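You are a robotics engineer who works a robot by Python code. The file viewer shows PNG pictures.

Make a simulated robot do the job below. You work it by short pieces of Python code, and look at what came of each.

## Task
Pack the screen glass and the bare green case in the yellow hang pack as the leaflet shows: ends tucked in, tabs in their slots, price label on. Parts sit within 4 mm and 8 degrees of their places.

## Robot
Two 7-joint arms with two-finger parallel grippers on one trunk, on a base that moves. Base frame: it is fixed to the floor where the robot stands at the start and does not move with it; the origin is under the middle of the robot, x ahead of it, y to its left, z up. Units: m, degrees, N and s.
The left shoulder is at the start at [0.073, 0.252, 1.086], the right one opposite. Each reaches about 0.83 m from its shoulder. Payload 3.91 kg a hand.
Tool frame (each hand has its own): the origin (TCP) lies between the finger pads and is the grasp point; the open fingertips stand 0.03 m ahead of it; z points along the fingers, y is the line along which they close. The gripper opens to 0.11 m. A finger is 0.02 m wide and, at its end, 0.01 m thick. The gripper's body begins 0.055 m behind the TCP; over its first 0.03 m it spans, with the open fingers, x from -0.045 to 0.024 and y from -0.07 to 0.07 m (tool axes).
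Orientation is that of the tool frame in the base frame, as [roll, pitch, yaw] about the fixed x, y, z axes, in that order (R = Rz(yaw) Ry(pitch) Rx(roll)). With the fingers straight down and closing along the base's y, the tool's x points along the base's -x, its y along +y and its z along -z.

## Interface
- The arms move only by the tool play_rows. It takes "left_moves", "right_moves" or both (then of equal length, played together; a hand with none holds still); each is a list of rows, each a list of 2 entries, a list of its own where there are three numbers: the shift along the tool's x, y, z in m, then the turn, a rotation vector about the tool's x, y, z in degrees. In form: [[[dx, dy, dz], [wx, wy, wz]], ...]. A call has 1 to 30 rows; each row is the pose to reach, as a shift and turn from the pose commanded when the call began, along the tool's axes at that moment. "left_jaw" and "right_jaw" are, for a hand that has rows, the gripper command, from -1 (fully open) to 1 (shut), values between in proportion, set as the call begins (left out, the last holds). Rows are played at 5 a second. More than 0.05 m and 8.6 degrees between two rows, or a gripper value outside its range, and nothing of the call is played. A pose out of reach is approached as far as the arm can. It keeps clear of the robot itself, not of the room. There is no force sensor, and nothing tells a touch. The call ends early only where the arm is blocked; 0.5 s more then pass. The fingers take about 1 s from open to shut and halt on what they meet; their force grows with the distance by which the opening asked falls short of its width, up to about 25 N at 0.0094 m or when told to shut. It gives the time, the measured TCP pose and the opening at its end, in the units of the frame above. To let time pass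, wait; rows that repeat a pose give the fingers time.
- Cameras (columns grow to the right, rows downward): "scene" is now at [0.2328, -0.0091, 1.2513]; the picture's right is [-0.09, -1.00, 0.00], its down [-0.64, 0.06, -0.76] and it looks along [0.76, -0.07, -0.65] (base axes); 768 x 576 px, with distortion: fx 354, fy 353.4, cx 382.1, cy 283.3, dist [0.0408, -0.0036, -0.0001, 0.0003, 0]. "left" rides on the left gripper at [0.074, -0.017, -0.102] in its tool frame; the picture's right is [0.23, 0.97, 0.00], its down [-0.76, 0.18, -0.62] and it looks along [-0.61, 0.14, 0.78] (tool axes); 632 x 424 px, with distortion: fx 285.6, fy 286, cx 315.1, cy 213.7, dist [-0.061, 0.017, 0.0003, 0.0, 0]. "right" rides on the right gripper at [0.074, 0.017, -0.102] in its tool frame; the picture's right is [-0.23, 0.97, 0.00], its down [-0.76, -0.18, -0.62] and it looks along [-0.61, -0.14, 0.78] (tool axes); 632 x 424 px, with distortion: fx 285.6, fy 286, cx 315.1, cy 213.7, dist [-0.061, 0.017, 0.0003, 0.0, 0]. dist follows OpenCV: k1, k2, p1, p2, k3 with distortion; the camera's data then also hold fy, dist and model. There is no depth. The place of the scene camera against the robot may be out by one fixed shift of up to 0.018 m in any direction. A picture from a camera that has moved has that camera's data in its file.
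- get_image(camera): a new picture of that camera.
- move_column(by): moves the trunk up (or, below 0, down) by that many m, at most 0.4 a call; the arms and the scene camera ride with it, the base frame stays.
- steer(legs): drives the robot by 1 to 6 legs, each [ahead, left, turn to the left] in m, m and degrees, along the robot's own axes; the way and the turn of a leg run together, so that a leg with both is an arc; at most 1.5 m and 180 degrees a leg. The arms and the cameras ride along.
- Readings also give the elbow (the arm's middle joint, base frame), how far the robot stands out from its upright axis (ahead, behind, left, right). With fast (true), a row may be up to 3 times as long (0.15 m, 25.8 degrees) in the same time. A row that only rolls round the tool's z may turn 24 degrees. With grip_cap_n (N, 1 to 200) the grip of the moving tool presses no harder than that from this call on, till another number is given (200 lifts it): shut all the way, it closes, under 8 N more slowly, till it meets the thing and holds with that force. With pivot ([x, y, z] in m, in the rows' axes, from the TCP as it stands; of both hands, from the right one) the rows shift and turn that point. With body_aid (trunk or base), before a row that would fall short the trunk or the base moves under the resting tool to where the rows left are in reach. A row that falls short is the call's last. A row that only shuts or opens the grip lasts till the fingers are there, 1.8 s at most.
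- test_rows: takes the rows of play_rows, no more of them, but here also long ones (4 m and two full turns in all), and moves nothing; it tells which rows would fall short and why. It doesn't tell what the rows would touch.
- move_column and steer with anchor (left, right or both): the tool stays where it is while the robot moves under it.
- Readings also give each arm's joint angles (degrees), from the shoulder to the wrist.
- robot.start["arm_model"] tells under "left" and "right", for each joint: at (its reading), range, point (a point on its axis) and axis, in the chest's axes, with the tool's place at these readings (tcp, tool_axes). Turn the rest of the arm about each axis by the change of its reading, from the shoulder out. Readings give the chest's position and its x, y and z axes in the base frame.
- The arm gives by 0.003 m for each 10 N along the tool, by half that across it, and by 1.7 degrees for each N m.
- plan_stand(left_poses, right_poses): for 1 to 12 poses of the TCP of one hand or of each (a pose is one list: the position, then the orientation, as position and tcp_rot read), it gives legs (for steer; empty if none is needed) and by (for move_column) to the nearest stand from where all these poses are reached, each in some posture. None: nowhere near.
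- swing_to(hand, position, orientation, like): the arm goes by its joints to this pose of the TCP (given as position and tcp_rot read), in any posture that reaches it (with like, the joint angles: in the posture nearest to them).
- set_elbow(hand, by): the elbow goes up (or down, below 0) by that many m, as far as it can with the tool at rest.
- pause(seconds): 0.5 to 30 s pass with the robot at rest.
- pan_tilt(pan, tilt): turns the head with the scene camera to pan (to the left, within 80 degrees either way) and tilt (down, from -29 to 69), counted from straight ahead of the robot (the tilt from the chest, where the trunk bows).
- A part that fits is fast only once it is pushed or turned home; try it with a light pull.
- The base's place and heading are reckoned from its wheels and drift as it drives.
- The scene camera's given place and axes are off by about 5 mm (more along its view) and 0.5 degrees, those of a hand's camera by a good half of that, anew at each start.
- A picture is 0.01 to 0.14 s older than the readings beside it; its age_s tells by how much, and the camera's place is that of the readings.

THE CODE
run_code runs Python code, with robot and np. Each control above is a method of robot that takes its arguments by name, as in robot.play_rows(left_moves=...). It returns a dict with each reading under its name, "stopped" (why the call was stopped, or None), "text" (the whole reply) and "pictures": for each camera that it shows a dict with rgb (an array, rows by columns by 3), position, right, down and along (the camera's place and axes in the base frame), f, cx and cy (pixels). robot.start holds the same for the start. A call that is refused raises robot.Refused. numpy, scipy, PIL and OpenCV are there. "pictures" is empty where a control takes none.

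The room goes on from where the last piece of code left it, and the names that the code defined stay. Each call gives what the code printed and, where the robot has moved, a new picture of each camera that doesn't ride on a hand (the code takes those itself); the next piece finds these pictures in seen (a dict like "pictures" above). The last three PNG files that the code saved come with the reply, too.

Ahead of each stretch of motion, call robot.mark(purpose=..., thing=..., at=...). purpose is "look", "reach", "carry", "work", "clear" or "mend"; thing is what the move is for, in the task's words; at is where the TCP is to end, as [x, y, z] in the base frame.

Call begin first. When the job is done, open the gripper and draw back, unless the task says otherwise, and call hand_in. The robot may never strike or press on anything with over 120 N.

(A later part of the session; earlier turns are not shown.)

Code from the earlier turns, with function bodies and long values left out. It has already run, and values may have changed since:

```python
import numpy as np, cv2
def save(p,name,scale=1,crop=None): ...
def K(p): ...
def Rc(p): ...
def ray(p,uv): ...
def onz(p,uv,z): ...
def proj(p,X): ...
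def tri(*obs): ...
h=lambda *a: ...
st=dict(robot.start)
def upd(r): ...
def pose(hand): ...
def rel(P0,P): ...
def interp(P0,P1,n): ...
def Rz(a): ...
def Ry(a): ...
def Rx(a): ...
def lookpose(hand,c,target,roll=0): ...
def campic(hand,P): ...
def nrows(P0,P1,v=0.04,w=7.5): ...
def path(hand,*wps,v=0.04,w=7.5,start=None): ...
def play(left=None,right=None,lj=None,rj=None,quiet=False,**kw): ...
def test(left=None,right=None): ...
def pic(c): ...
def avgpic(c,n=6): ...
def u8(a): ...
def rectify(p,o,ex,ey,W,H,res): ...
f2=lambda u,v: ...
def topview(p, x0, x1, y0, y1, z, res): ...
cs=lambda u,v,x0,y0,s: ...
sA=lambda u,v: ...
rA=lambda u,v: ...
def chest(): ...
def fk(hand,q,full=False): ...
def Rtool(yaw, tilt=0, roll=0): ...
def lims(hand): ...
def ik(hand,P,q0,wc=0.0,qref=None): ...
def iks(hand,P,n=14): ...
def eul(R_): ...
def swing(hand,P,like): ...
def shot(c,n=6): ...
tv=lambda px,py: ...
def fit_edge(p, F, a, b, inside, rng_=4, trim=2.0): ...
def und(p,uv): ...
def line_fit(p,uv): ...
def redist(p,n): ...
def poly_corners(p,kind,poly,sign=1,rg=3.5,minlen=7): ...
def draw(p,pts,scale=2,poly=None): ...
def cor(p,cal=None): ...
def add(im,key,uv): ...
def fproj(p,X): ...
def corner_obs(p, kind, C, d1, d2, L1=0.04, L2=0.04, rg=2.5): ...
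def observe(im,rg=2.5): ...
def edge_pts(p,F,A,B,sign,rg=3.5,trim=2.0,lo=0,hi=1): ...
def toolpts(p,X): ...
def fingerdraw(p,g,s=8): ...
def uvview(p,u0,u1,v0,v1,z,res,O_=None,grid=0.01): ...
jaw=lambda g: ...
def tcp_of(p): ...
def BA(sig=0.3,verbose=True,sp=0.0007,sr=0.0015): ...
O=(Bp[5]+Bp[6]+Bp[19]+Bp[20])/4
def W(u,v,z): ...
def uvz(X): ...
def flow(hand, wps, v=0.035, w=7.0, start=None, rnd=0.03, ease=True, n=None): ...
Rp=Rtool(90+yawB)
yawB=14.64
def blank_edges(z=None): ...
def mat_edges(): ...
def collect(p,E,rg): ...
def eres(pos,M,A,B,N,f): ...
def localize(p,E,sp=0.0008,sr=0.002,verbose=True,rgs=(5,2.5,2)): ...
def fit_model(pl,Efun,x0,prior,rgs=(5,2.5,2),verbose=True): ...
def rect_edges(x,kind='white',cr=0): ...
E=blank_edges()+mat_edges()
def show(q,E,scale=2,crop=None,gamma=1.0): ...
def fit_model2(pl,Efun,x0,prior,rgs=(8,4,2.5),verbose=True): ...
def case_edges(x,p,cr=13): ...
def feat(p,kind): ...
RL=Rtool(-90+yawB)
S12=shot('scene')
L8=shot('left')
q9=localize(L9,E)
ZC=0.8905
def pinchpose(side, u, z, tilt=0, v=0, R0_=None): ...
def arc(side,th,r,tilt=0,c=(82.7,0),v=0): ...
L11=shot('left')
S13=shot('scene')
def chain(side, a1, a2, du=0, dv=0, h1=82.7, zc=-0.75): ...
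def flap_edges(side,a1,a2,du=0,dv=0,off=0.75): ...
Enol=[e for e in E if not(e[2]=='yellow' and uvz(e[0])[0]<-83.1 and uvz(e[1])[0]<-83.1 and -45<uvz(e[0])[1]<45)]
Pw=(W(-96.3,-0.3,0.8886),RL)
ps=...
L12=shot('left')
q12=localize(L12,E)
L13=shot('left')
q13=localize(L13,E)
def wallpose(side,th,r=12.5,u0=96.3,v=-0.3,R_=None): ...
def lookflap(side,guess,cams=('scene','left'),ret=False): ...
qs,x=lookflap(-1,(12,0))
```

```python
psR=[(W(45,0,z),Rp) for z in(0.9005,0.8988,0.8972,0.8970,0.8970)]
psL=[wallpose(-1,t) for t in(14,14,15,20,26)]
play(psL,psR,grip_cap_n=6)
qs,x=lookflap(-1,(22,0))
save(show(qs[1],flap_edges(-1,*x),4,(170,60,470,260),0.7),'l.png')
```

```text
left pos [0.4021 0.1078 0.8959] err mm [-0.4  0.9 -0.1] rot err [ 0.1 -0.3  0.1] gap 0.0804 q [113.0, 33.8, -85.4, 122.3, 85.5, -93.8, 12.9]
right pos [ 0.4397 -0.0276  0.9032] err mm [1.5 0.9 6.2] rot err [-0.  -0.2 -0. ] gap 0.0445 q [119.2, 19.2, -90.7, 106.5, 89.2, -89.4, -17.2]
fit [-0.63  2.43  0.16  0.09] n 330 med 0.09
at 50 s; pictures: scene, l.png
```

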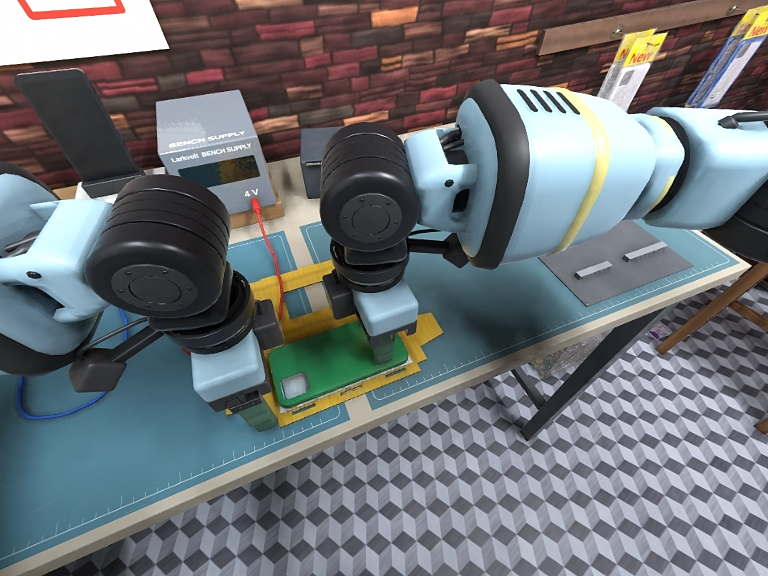

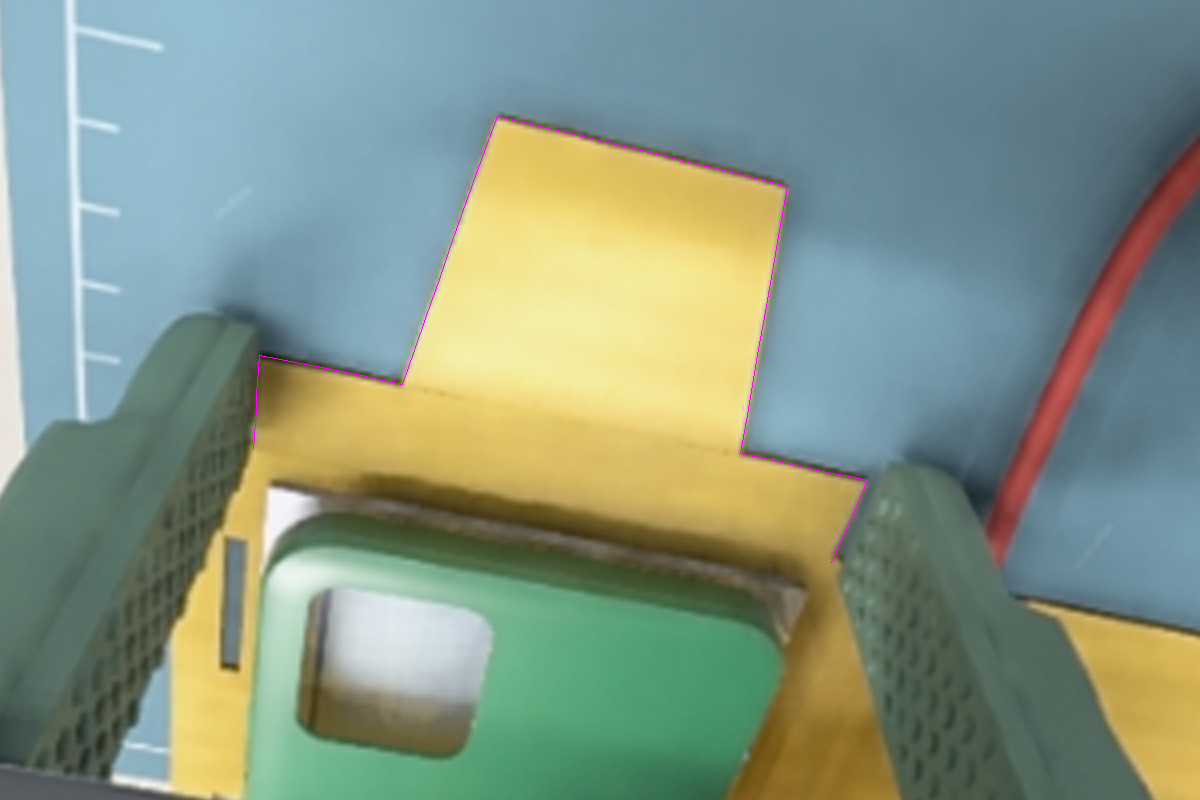

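```python
robot.mark(purpose='mend',thing='left end of the hang pack',at=W(-102,0,0.889).tolist())
ps=[(W(-99,-0.3,0.896),RL),(W(-102,-0.3,0.894),RL),(W(-102,-0.3,0.891),RL),(W(-102,-0.3,0.8895),RL),(W(-102,-0.3,0.8886),RL)]
play(left=ps,lj=jaw(0.089),grip_cap_n=200)
play(lj=jaw(0.079)); print(st['left_finger_gap'])
robot.mark(purpose='work',thing='left end of the hang pack',at=wallpose(-1,70,13,102)[0].tolist())
play(left=[wallpose(-1,t,13,102) for t in(0,6,12)])
qs,x=lookflap(-1,(8,0)); qA=qs
save(show(qs[1],flap_edges(-1,*x),4,(170,60,470,260),0.7),'l.png')
```

```text
left pos [0.4011 0.114  0.8901] err mm [0.4 0.4 1.5] rot err [0.1 0.  0.1] gap 0.0885 q [112.2, 35.2, -85.7, 122.9, 84.8, -93.3, 12.0]
0.0819
left pos [0.4005 0.1144 0.8944] err mm [-0.3  1.   1.2] rot err [ 0.1 -0.1 -0. ] gap 0.0785 q [112.5, 35.1, -85.3, 123.0, 85.3, -93.6, 12.0]
fit [-1.54  3.2   0.01  0.4 ] n 342 med 0.11
at 53 s; pictures: scene, l.png
```

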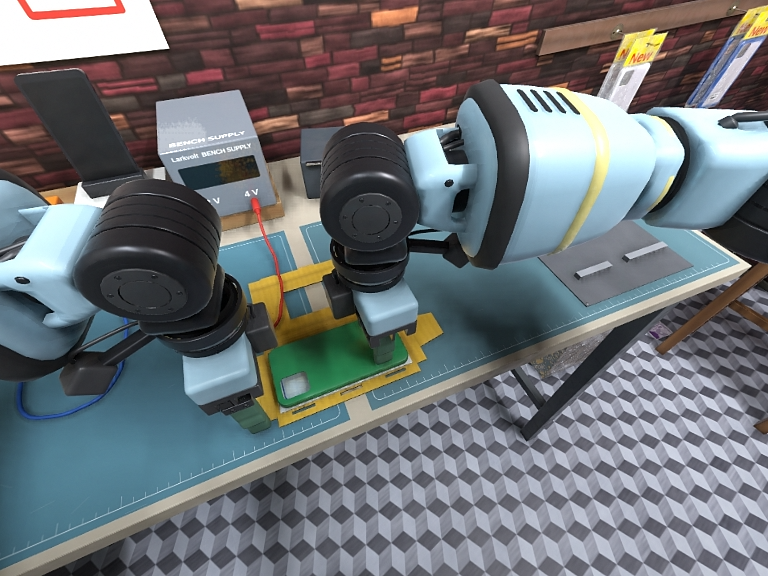

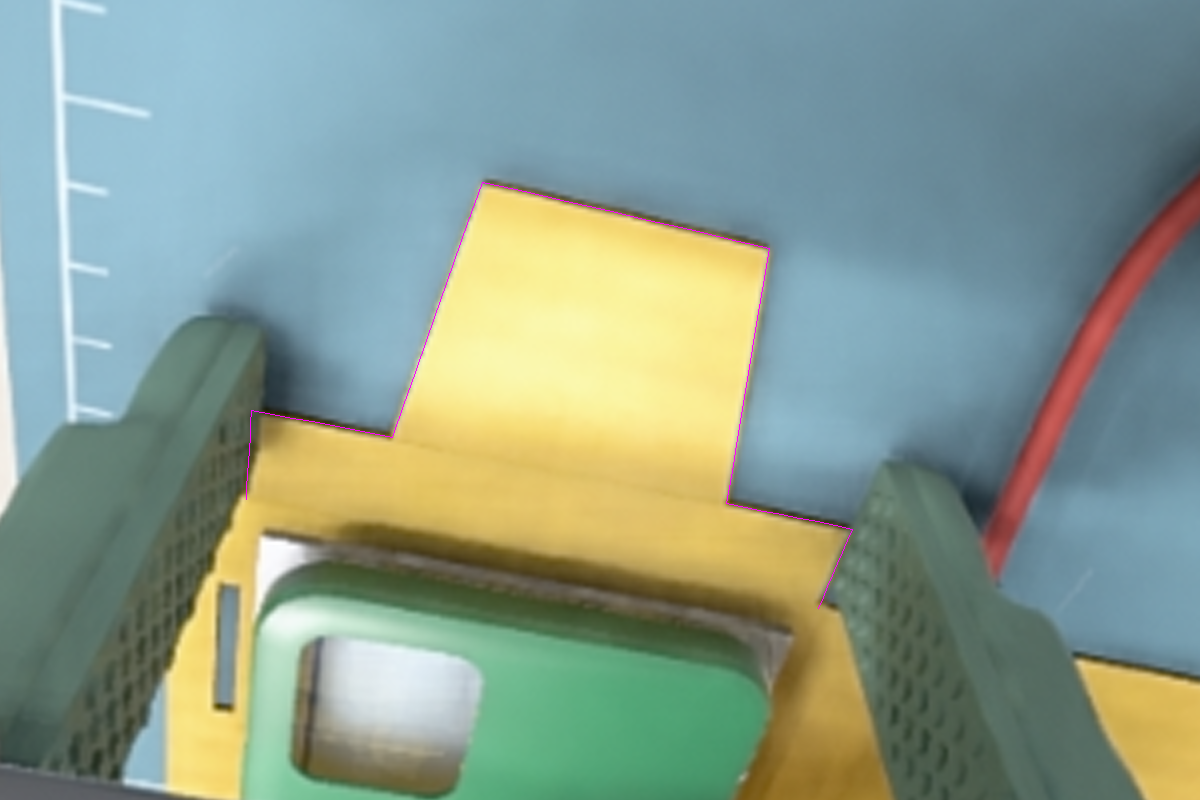

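```python
def pushpose(side,u,z,tilt=0,v=-0.3,off=10.4):
    R_=Rtool((-90 if side<0 else 90)+yawB,tilt)
    X=W(side*u,v,ZC-0.03+z/1000)
    return X-R_@np.array([-off/1000,0,0.03]),R_
robot.mark(purpose='mend',thing='left end of the hang pack',at=pushpose(-1,132,-0.8)[0].tolist())
ps=[pushpose(-1,*a) for a in((96,7),(108,9),(122,9),(133,8),(137,5),(137,1.5),(136.3,-0.9))]
play(left=ps,lj=jaw(0.012))
qs,x=lookflap(-1,(0,1)); c1=uvz(qs[1]['position'])
play(left=[pushpose(-1,134,-0.9),pushpose(-1,131.5,-0.9)])
qs2,x=lookflap(-1,(0,1)); c2=uvz(qs2[1]['position']); print(c1,c2,c2-c1)
save(np.vstack([show(q[1],[],7,(230,130,400,220),0.7) for q in(qs,qs2)]),'l.png')
```

```text
left pos [0.3897 0.1558 0.8895] err mm [ 0.3 -1.1 -0.1] rot err [-0.1 -0.2 -0. ] gap 0.0119 q [111.2, 43.6, -84.7, 128.4, 84.7, -93.3, 9.0]
fit [0.05 1.58 0.41 0.21] n 225 med 0.1
left pos [0.39   0.1542 0.8897] err mm [-0.7  2.   0.1] rot err [ 0.3 -0.  -0. ] gap 0.0119 q [111.3, 42.7, -84.8, 127.8, 84.8, -93.8, 9.3]
fit [0.23 1.3  0.45 0.11] n 248 med 0.13
[-221.6  -13.5  129.6] [-218.1  -13.2  130.4] [3.5 0.3 0.8]
at 55 s; pictures: scene, l.png
```

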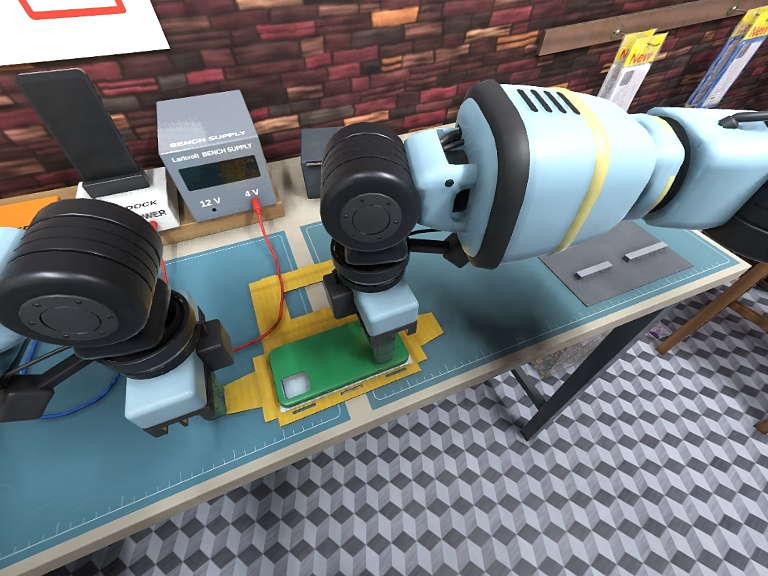

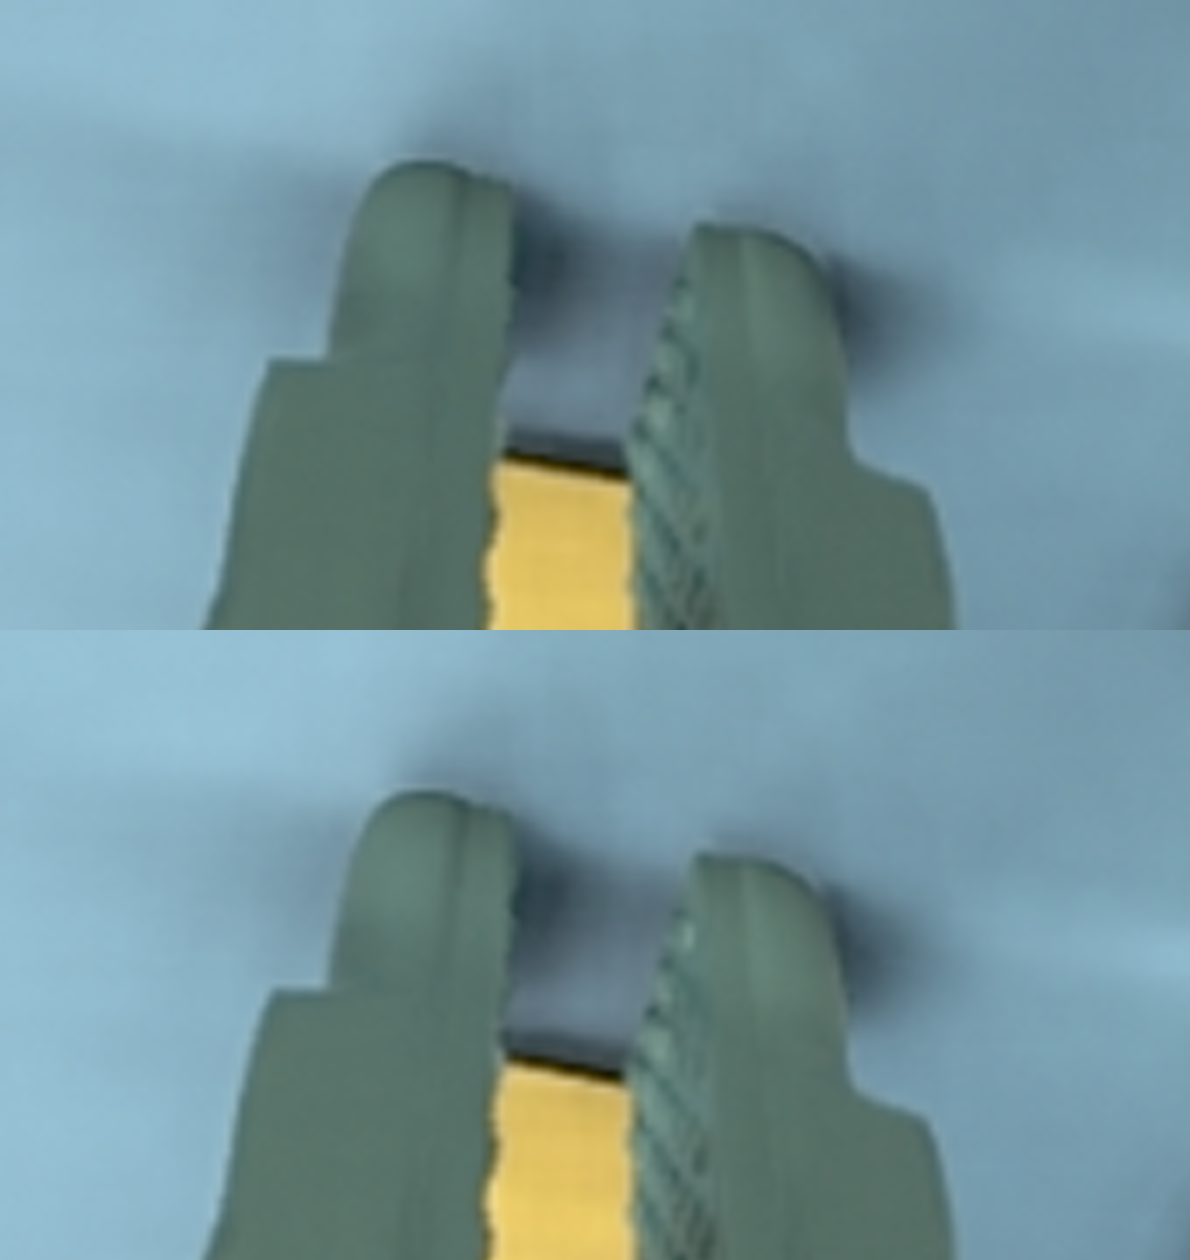

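```python
def a2pose(side,th,r,c=(97,0),**k): return pushpose(side,c[0]+r*np.cos(np.radians(th)),c[1]+r*np.sin(np.radians(th)),**k)
robot.mark(purpose='work',thing='left end of the hang pack',at=pushpose(-1,90,47)[0].tolist())
play(left=[a2pose(-1,t,34.5) for t in(0,3,7,12,18)])
qs,x=lookflap(-1,(0,16))
save(show(qs[1],flap_edges(-1,*x),4,(170,60,470,260),0.7),'l.png');save(show(qs[0],flap_edges(-1,*x),6,(170,290,380,450)),'s.png')
```

```text
left pos [0.3899 0.1528 0.9004] err mm [-1.2  2.2 -0.8] rot err [ 0.3 -0.1 -0. ] gap 0.0119 q [113.1, 42.4, -84.8, 127.8, 86.5, -94.0, 9.7]
fit [ 0.03 19.58  0.34  0.27] n 223 med 0.1
at 57 s; pictures: scene, l.png, s.png
```

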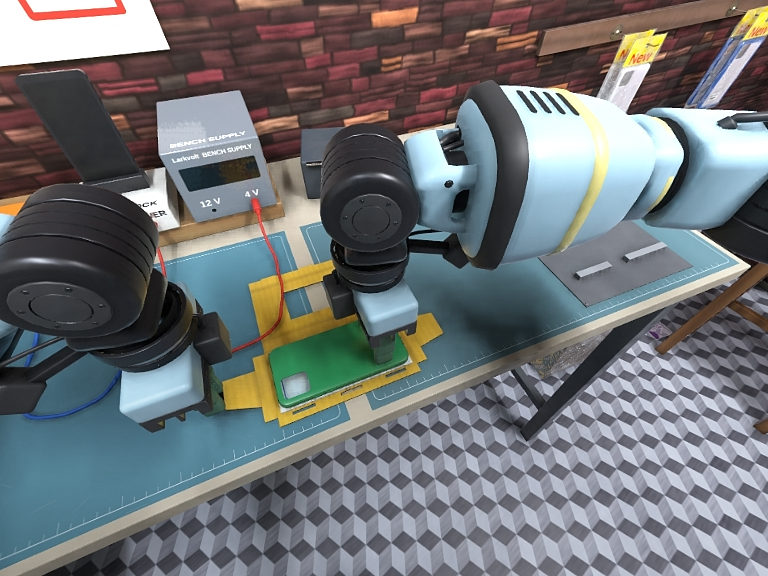

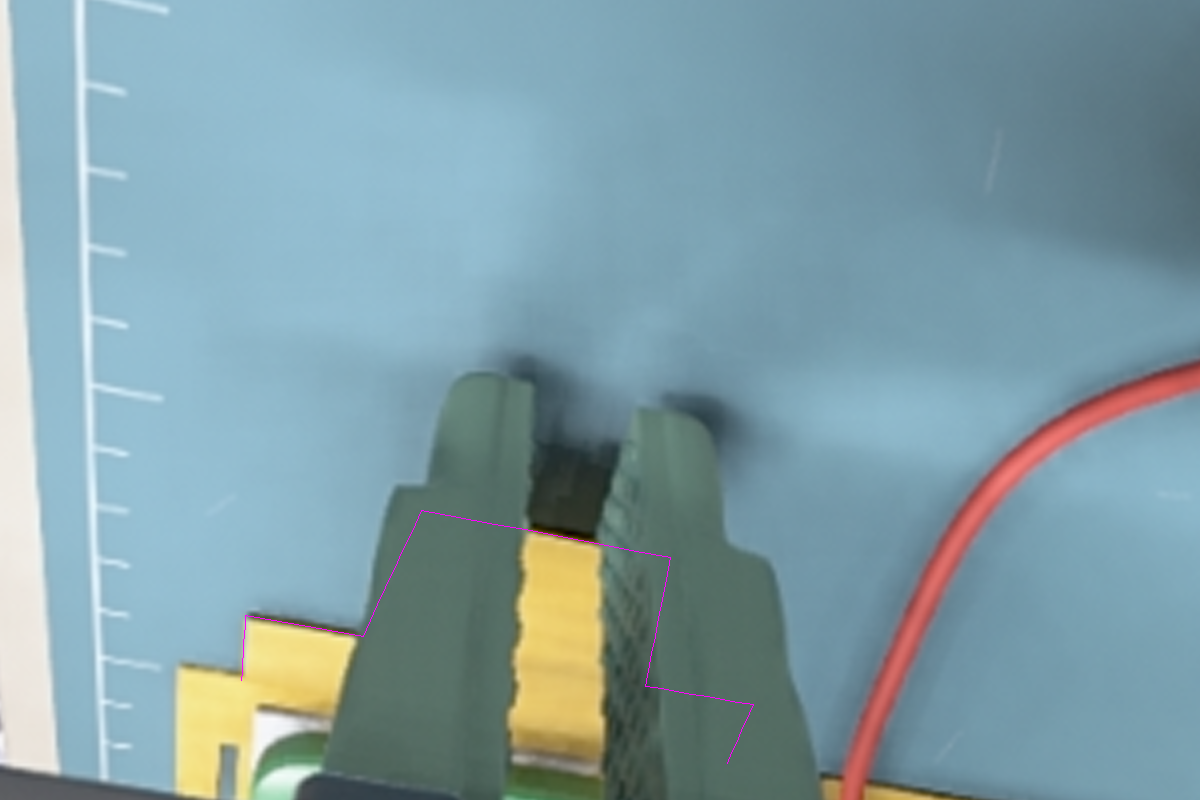

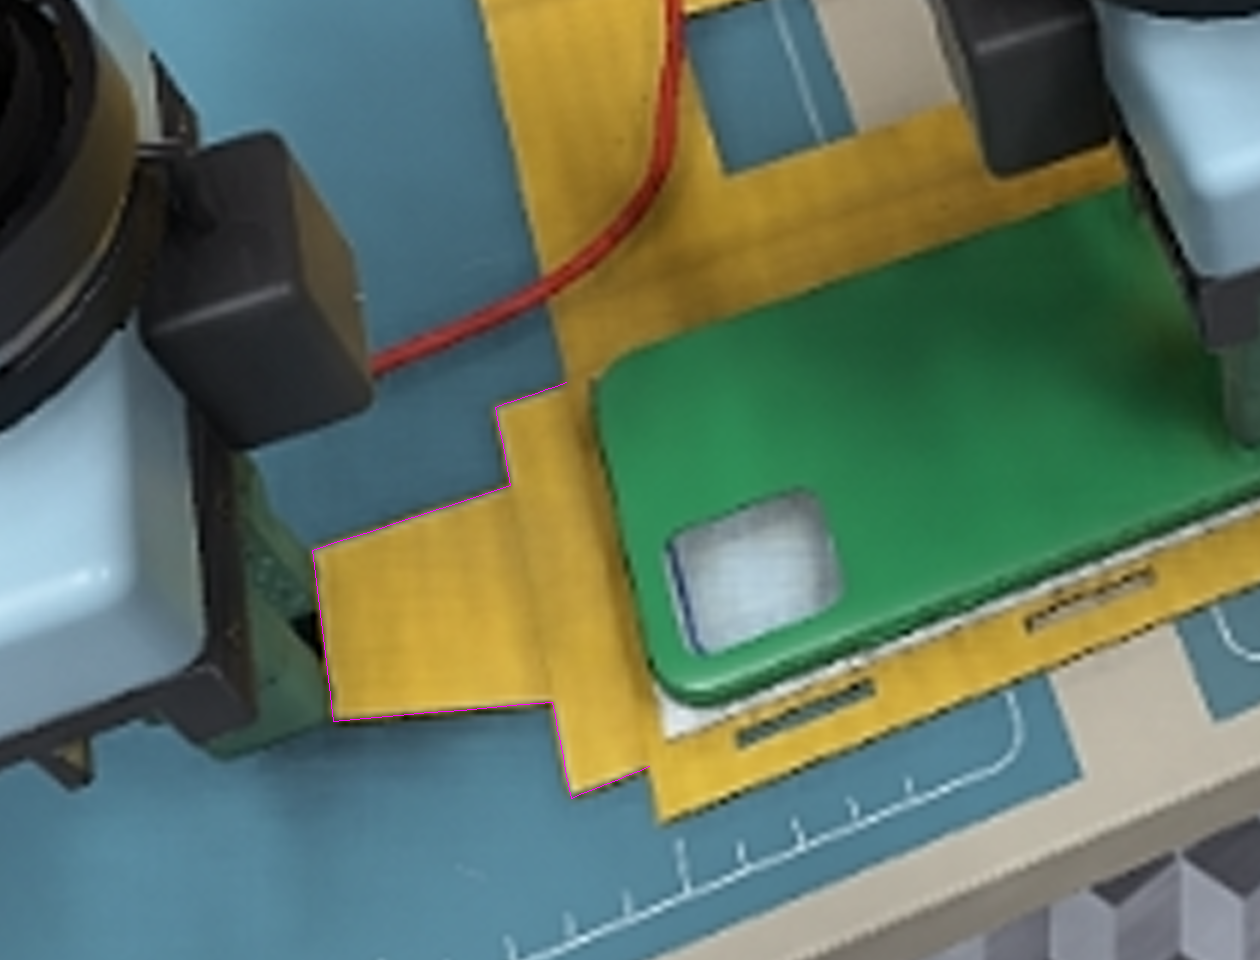

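```python
def a1pose(side,th,r,**k): return a2pose(side,th,r,c=(82.7,0),**k)
play(left=[a2pose(-1,25,34.5),a2pose(-1,32,34.5),a1pose(-1,30,47.3),a1pose(-1,38,47.3),a1pose(-1,46,47.2),a1pose(-1,54,47.1),a1pose(-1,60,47.0)])
qs,x=lookflap(-1,(32,42))
save(show(qs[1],flap_edges(-1,*x),4,(170,60,470,260),0.7),'l.png');save(show(qs[0],flap_edges(-1,*x),6,(170,290,380,450)),'s.png')
```

```text
left pos [0.3971 0.1283 0.9319] err mm [0.  0.5 0.7] rot err [ 0.1 -0.2  0.1] gap 0.0119 q [116.0, 37.6, -82.1, 125.0, 90.7, -96.3, 11.8]
fit [-3.06 75.22  0.15  0.08] n 169 med 0.12
at 58 s; pictures: scene, l.png, s.png
```

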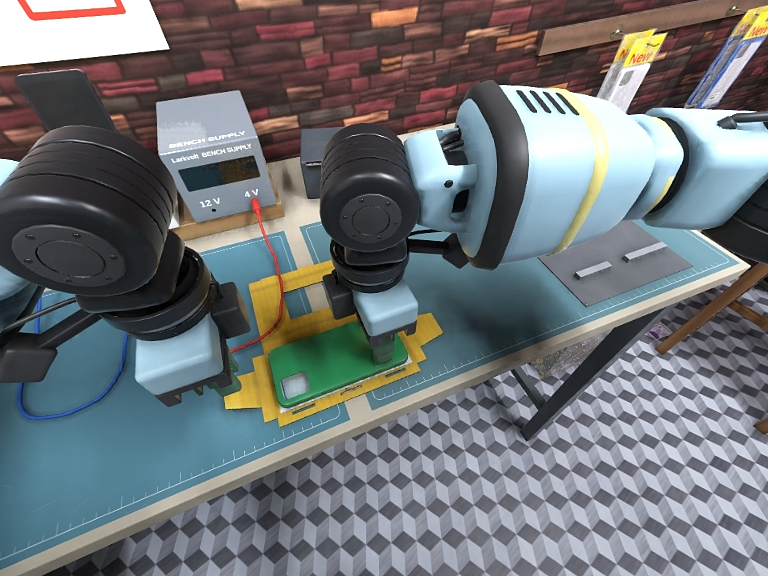

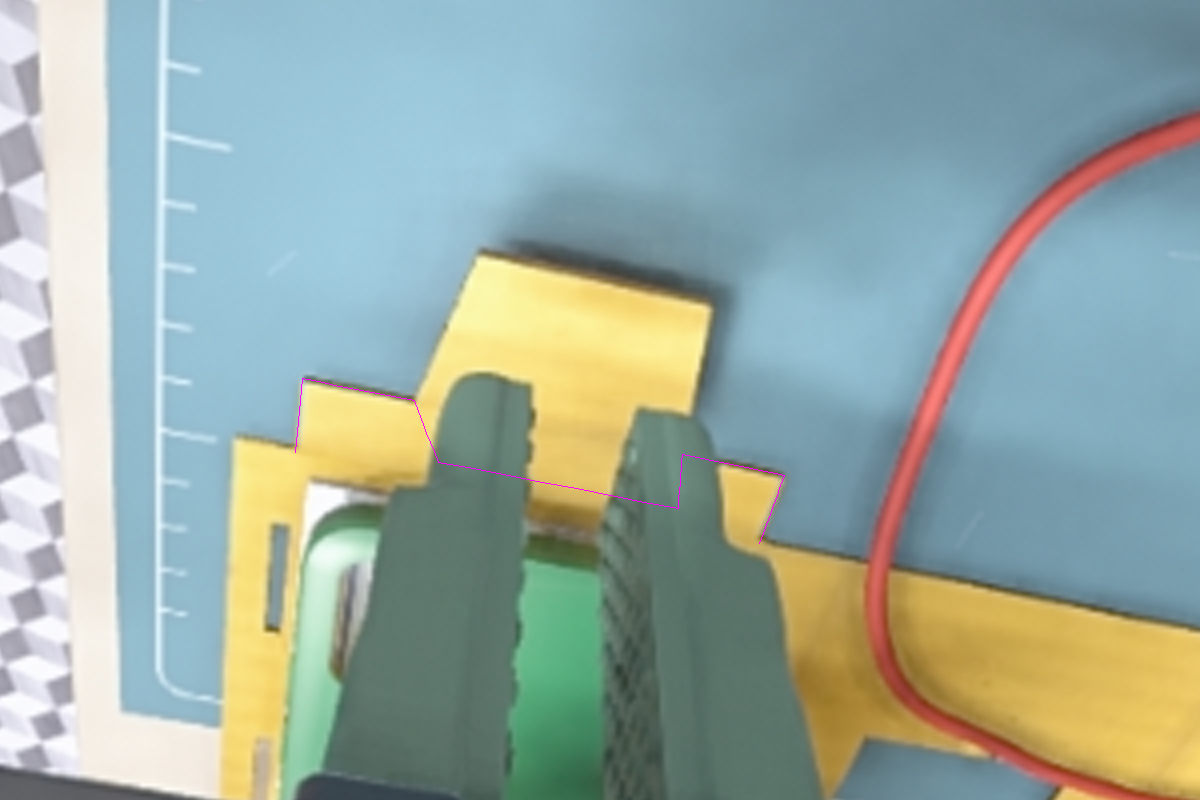

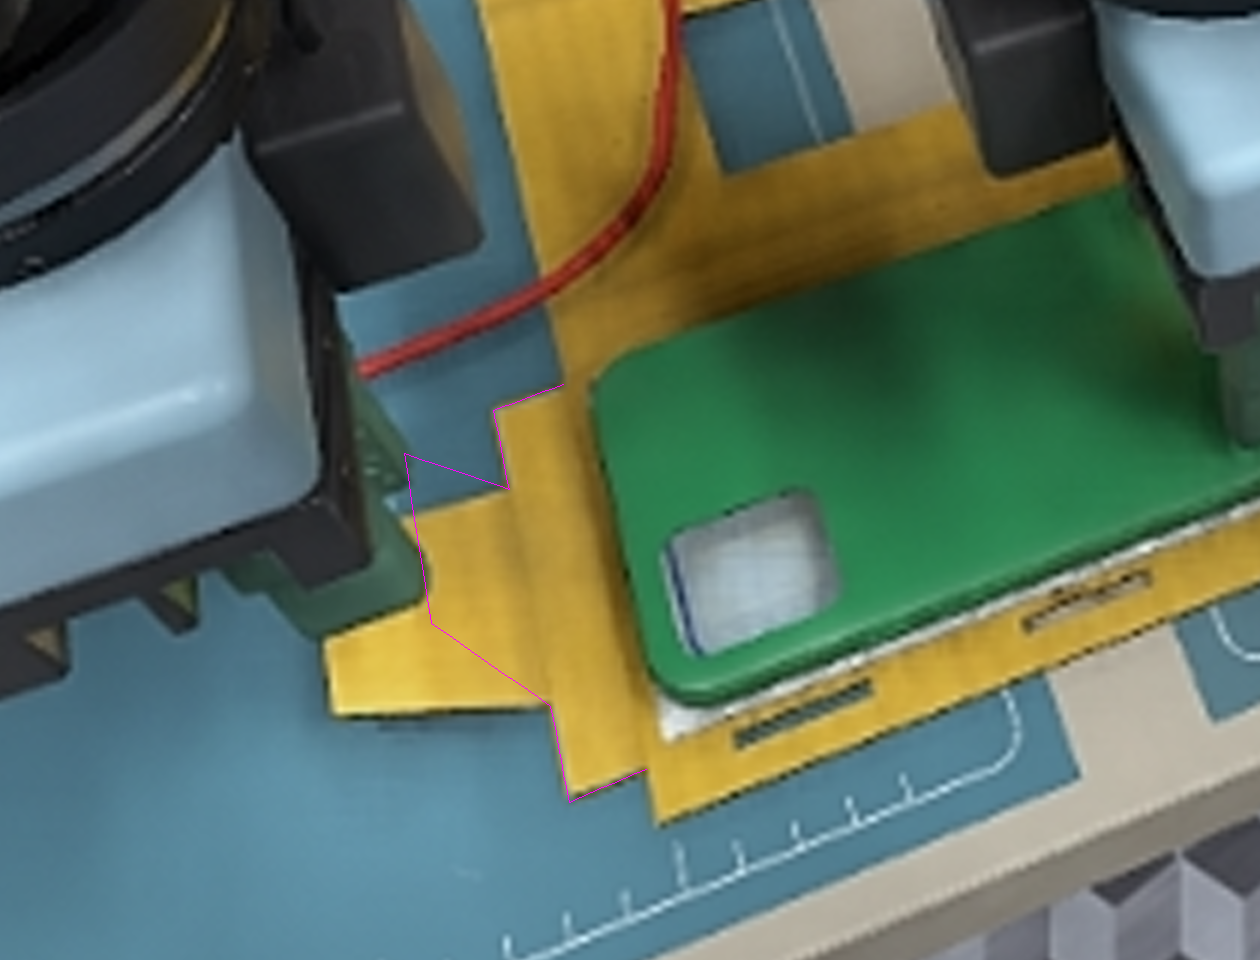

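```python
robot.mark(purpose='mend',thing='left end of the hang pack',at=pushpose(-1,95.2,-0.9)[0].tolist())
ps=[pushpose(-1,*a) for a in((104,36),(102,30),(101,22),(100.5,13),(100.5,5),(100.5,1),(100,-0.9),(97.5,-0.9),(95.2,-0.9))]
play(left=ps,lj=jaw(0.055))
qs,x=lookflap(-1,(0,23))
robot.mark(purpose='work',thing='left end of the hang pack',at=a1pose(-1,100,12.5)[0].tolist())
play(left=[a1pose(-1,t,12.5) for t in(0,8,17,27,38)])
qs,x=lookflap(-1,(36,23))
save(show(qs[1],flap_edges(-1,*x),4,(170,60,470,260),0.7),'l.png');save(show(qs[0],flap_edges(-1,*x),6,(170,290,380,450)),'s.png')
```

```text
left pos [0.4004 0.1179 0.89  ] err mm [0.6 0.8 0.4] rot err [0.3 0.1 0.1] gap 0.0549 q [111.6, 36.0, -85.3, 123.5, 84.7, -93.9, 11.8]
fit [-3.17 26.31  0.48  0.34] n 250 med 0.08
left pos [0.4013 0.1149 0.899 ] err mm [0.8 0.3 0.8] rot err [ 0.1  0.  -0. ] gap 0.0549 q [112.4, 35.1, -84.5, 123.1, 85.7, -94.4, 12.1]
fit [-3.87 87.72  4.3   0.38] n 69 med 0.25
at 62 s; pictures: scene, l.png, s.png
```

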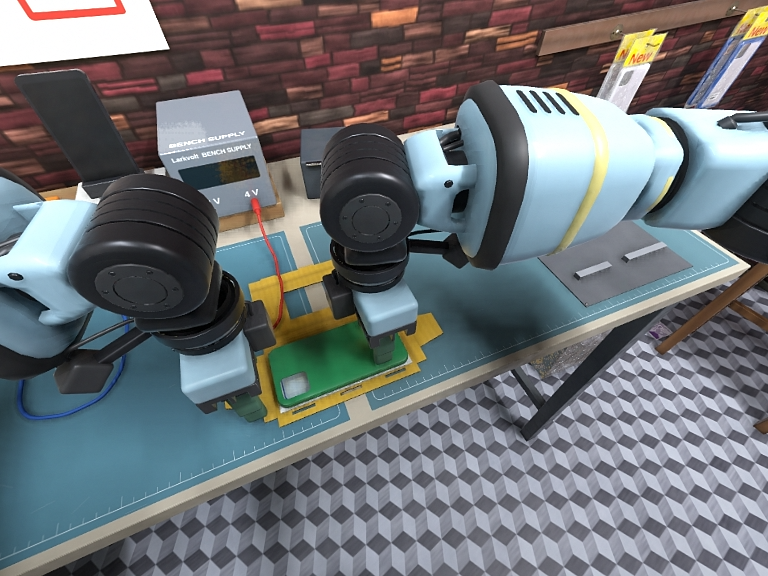

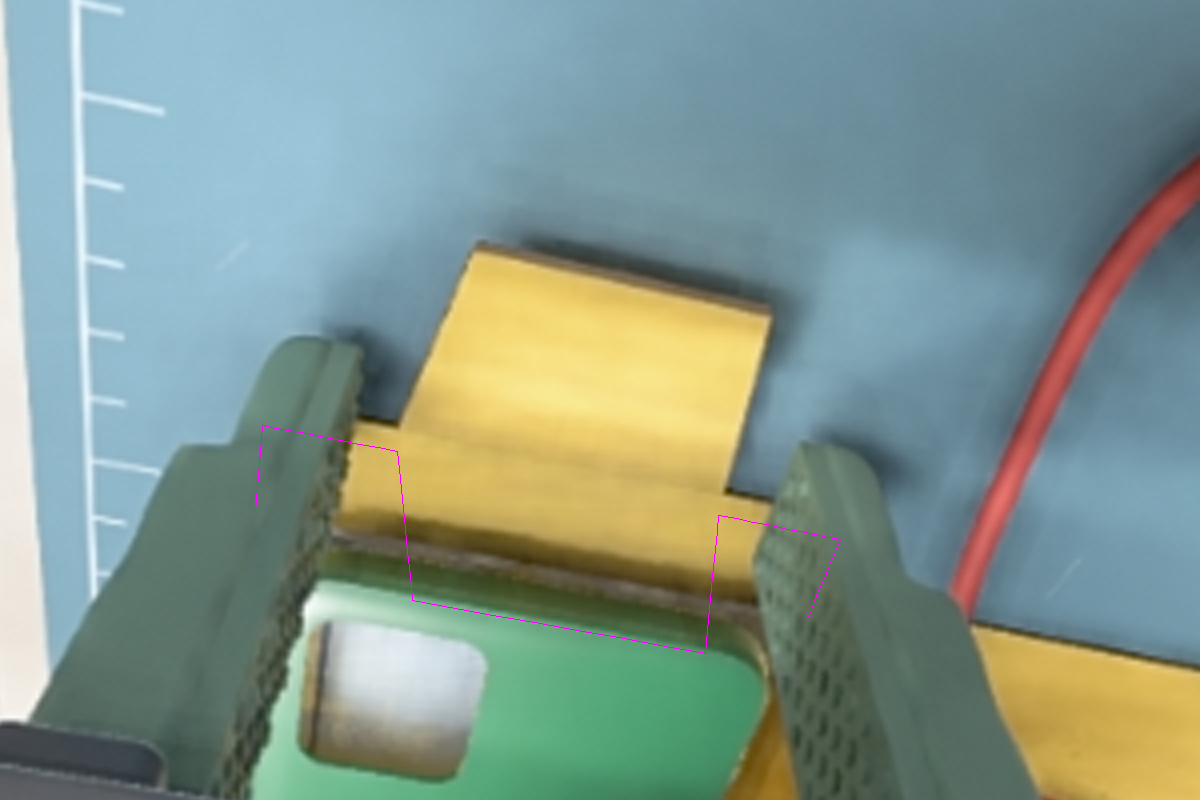

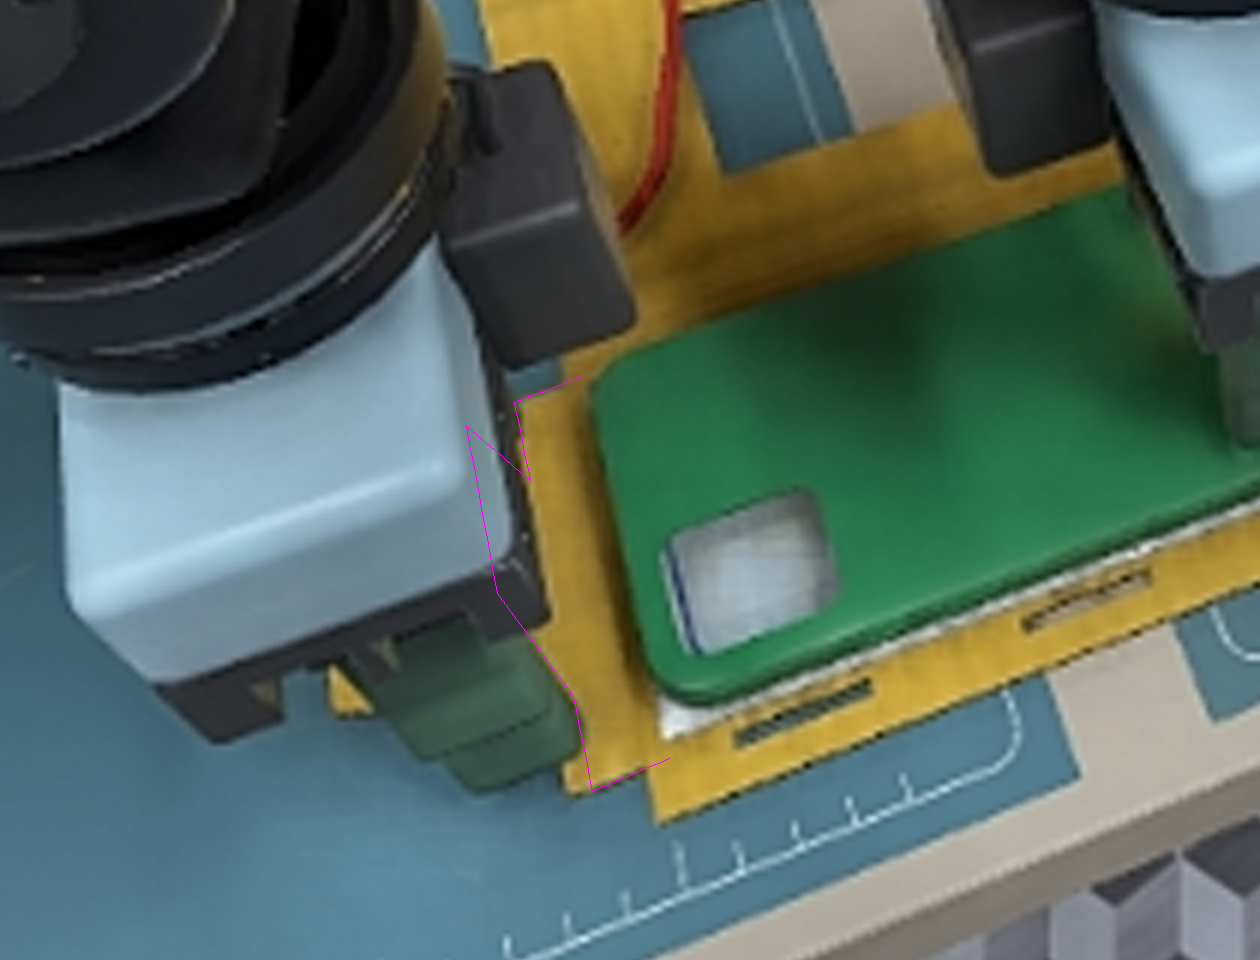

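```python
x=fit_model2(qs,lambda x,p:flap_edges(-1,*x),[0,23,0.4,0.2],[2,20,1,1],rgs=(5,2.5))
robot.mark(purpose='mend',thing='left end of the hang pack',at=pushpose(-1,120.5,6.5)[0].tolist())
play(left=[pushpose(-1,*a,v=0) for a in((98,8),(108,7.5),(117,6.8),(120.5,6.5))],lj=jaw(0.05))
play(lj=jaw(0.032)); print(st['left_finger_gap'])
qs,x=lookflap(-1,(0,23))
save(show(qs[1],flap_edges(-1,*x),4,(170,60,470,260),0.7),'l.png');save(show(qs[0],flap_edges(-1,*x),6,(170,290,380,450)),'s.png')
```

```text
fit [-3.09 27.61  0.47 -0.02] n 251 med 0.1
left pos [0.3942 0.1409 0.8967] err mm [ 0.5 -0.8 -0.3] rot err [ 0.  -0.1 -0. ] gap 0.0497 q [112.5, 40.5, -85.2, 126.4, 85.7, -93.4, 10.2]
0.0368
fit [-14.    37.62   2.55   2.49] n 280 med 0.32
at 63 s; pictures: scene, l.png, s.png
```

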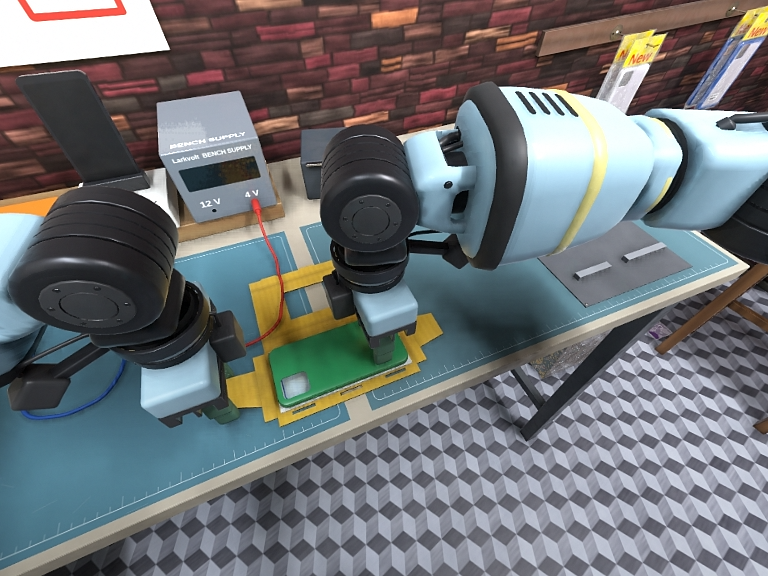

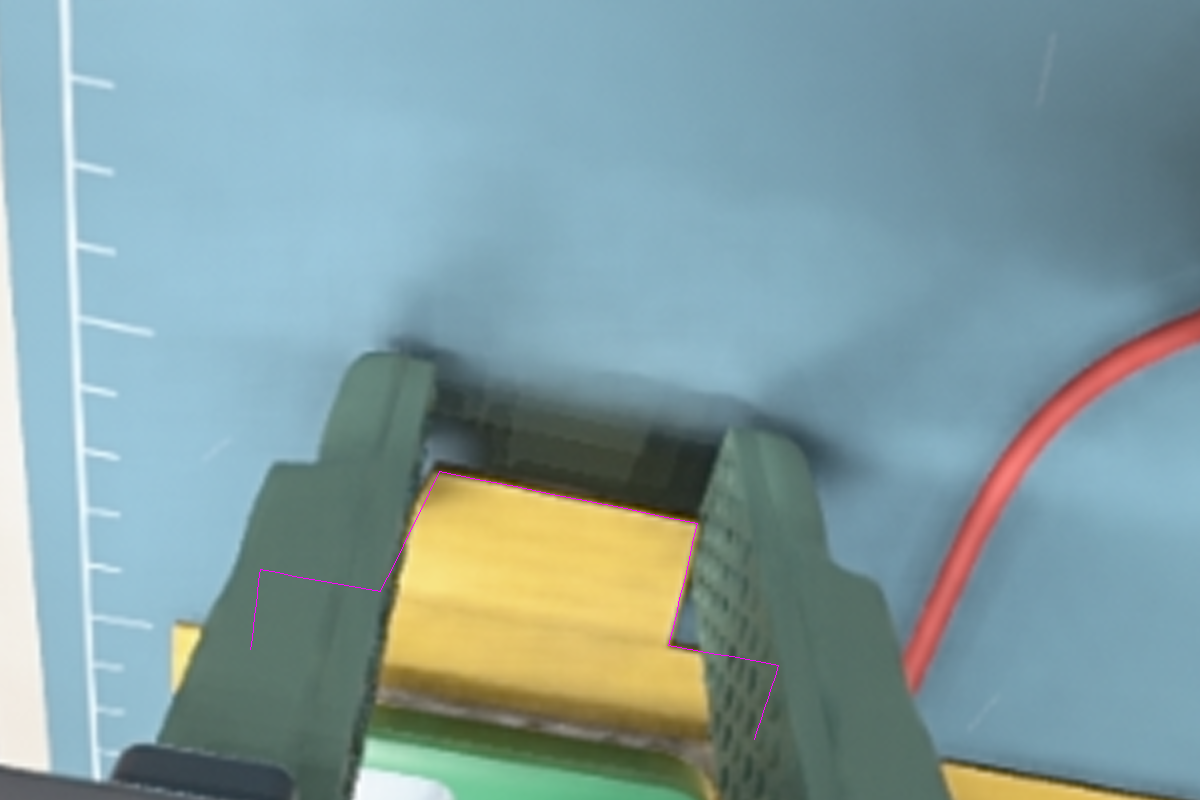

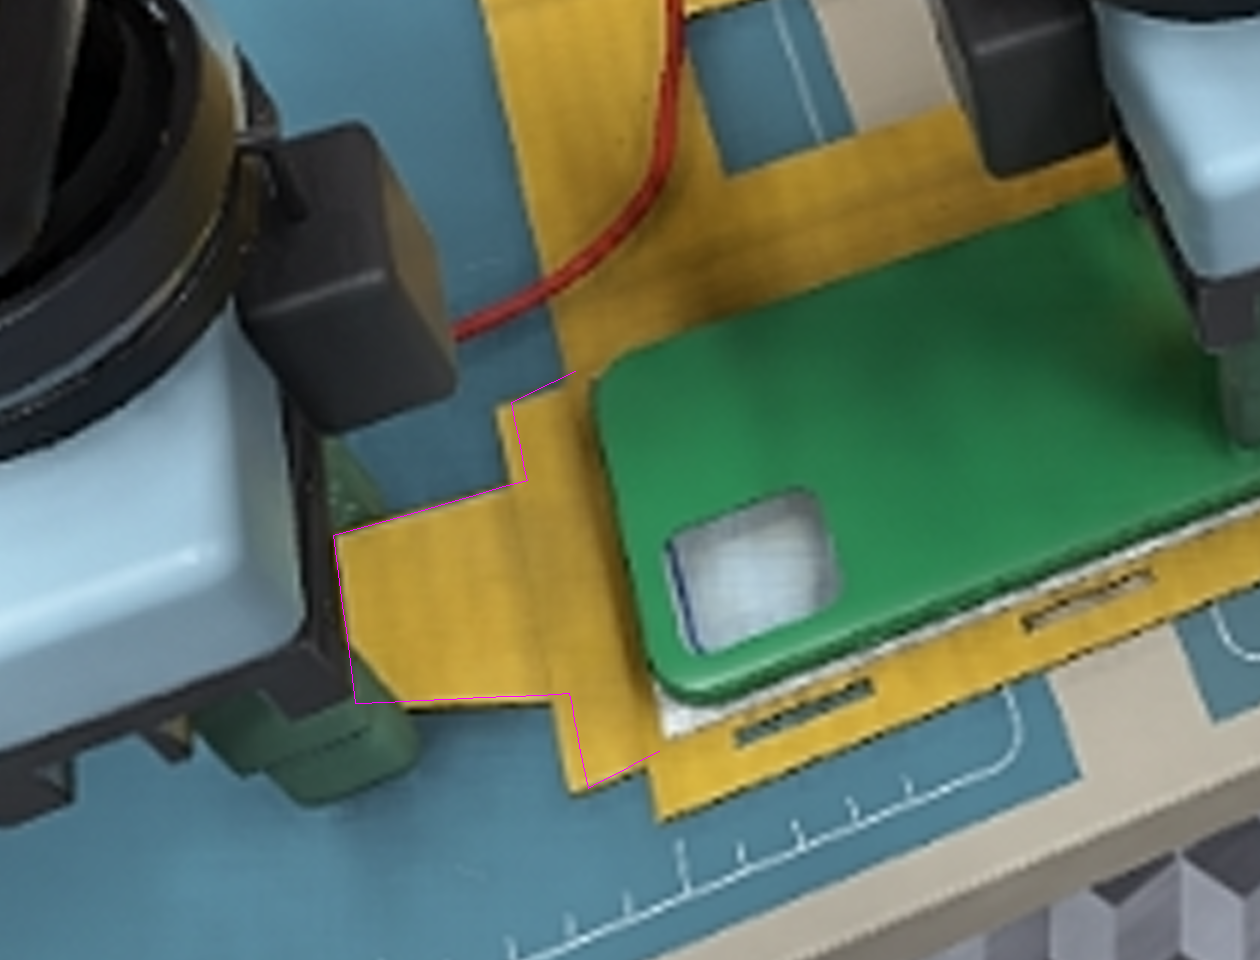

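```python
def deep(side,th,r=40.6,o=(1.5,5.4),tilt=0,v=0):
    return pushpose(side,82.7+r*np.cos(np.radians(th))-o[0],0.75+r*np.sin(np.radians(th))-o[1],tilt,v=v)
robot.mark(purpose='work',thing='left end of the hang pack',at=deep(-1,110)[0].tolist())
play(left=[deep(-1,t) for t in(19,25,33,42,51,60)])
qs,x=lookflap(-1,(40,28))
save(show(qs[1],flap_edges(-1,*x),4,(170,60,470,260),0.7),'l.png');save(show(qs[0],[],6,(170,290,380,450)),'s.png')
```

```text
left pos [0.3996 0.1244 0.9213] err mm [1.1 1.1 0.3] rot err [ 0.1 -0.1 -0. ] gap 0.0322 q [114.9, 36.7, -83.1, 124.2, 89.1, -95.6, 11.8]
fit [20.08 63.27  0.52  0.54] n 156 med 0.16
at 65 s; pictures: scene, l.png, s.png
```

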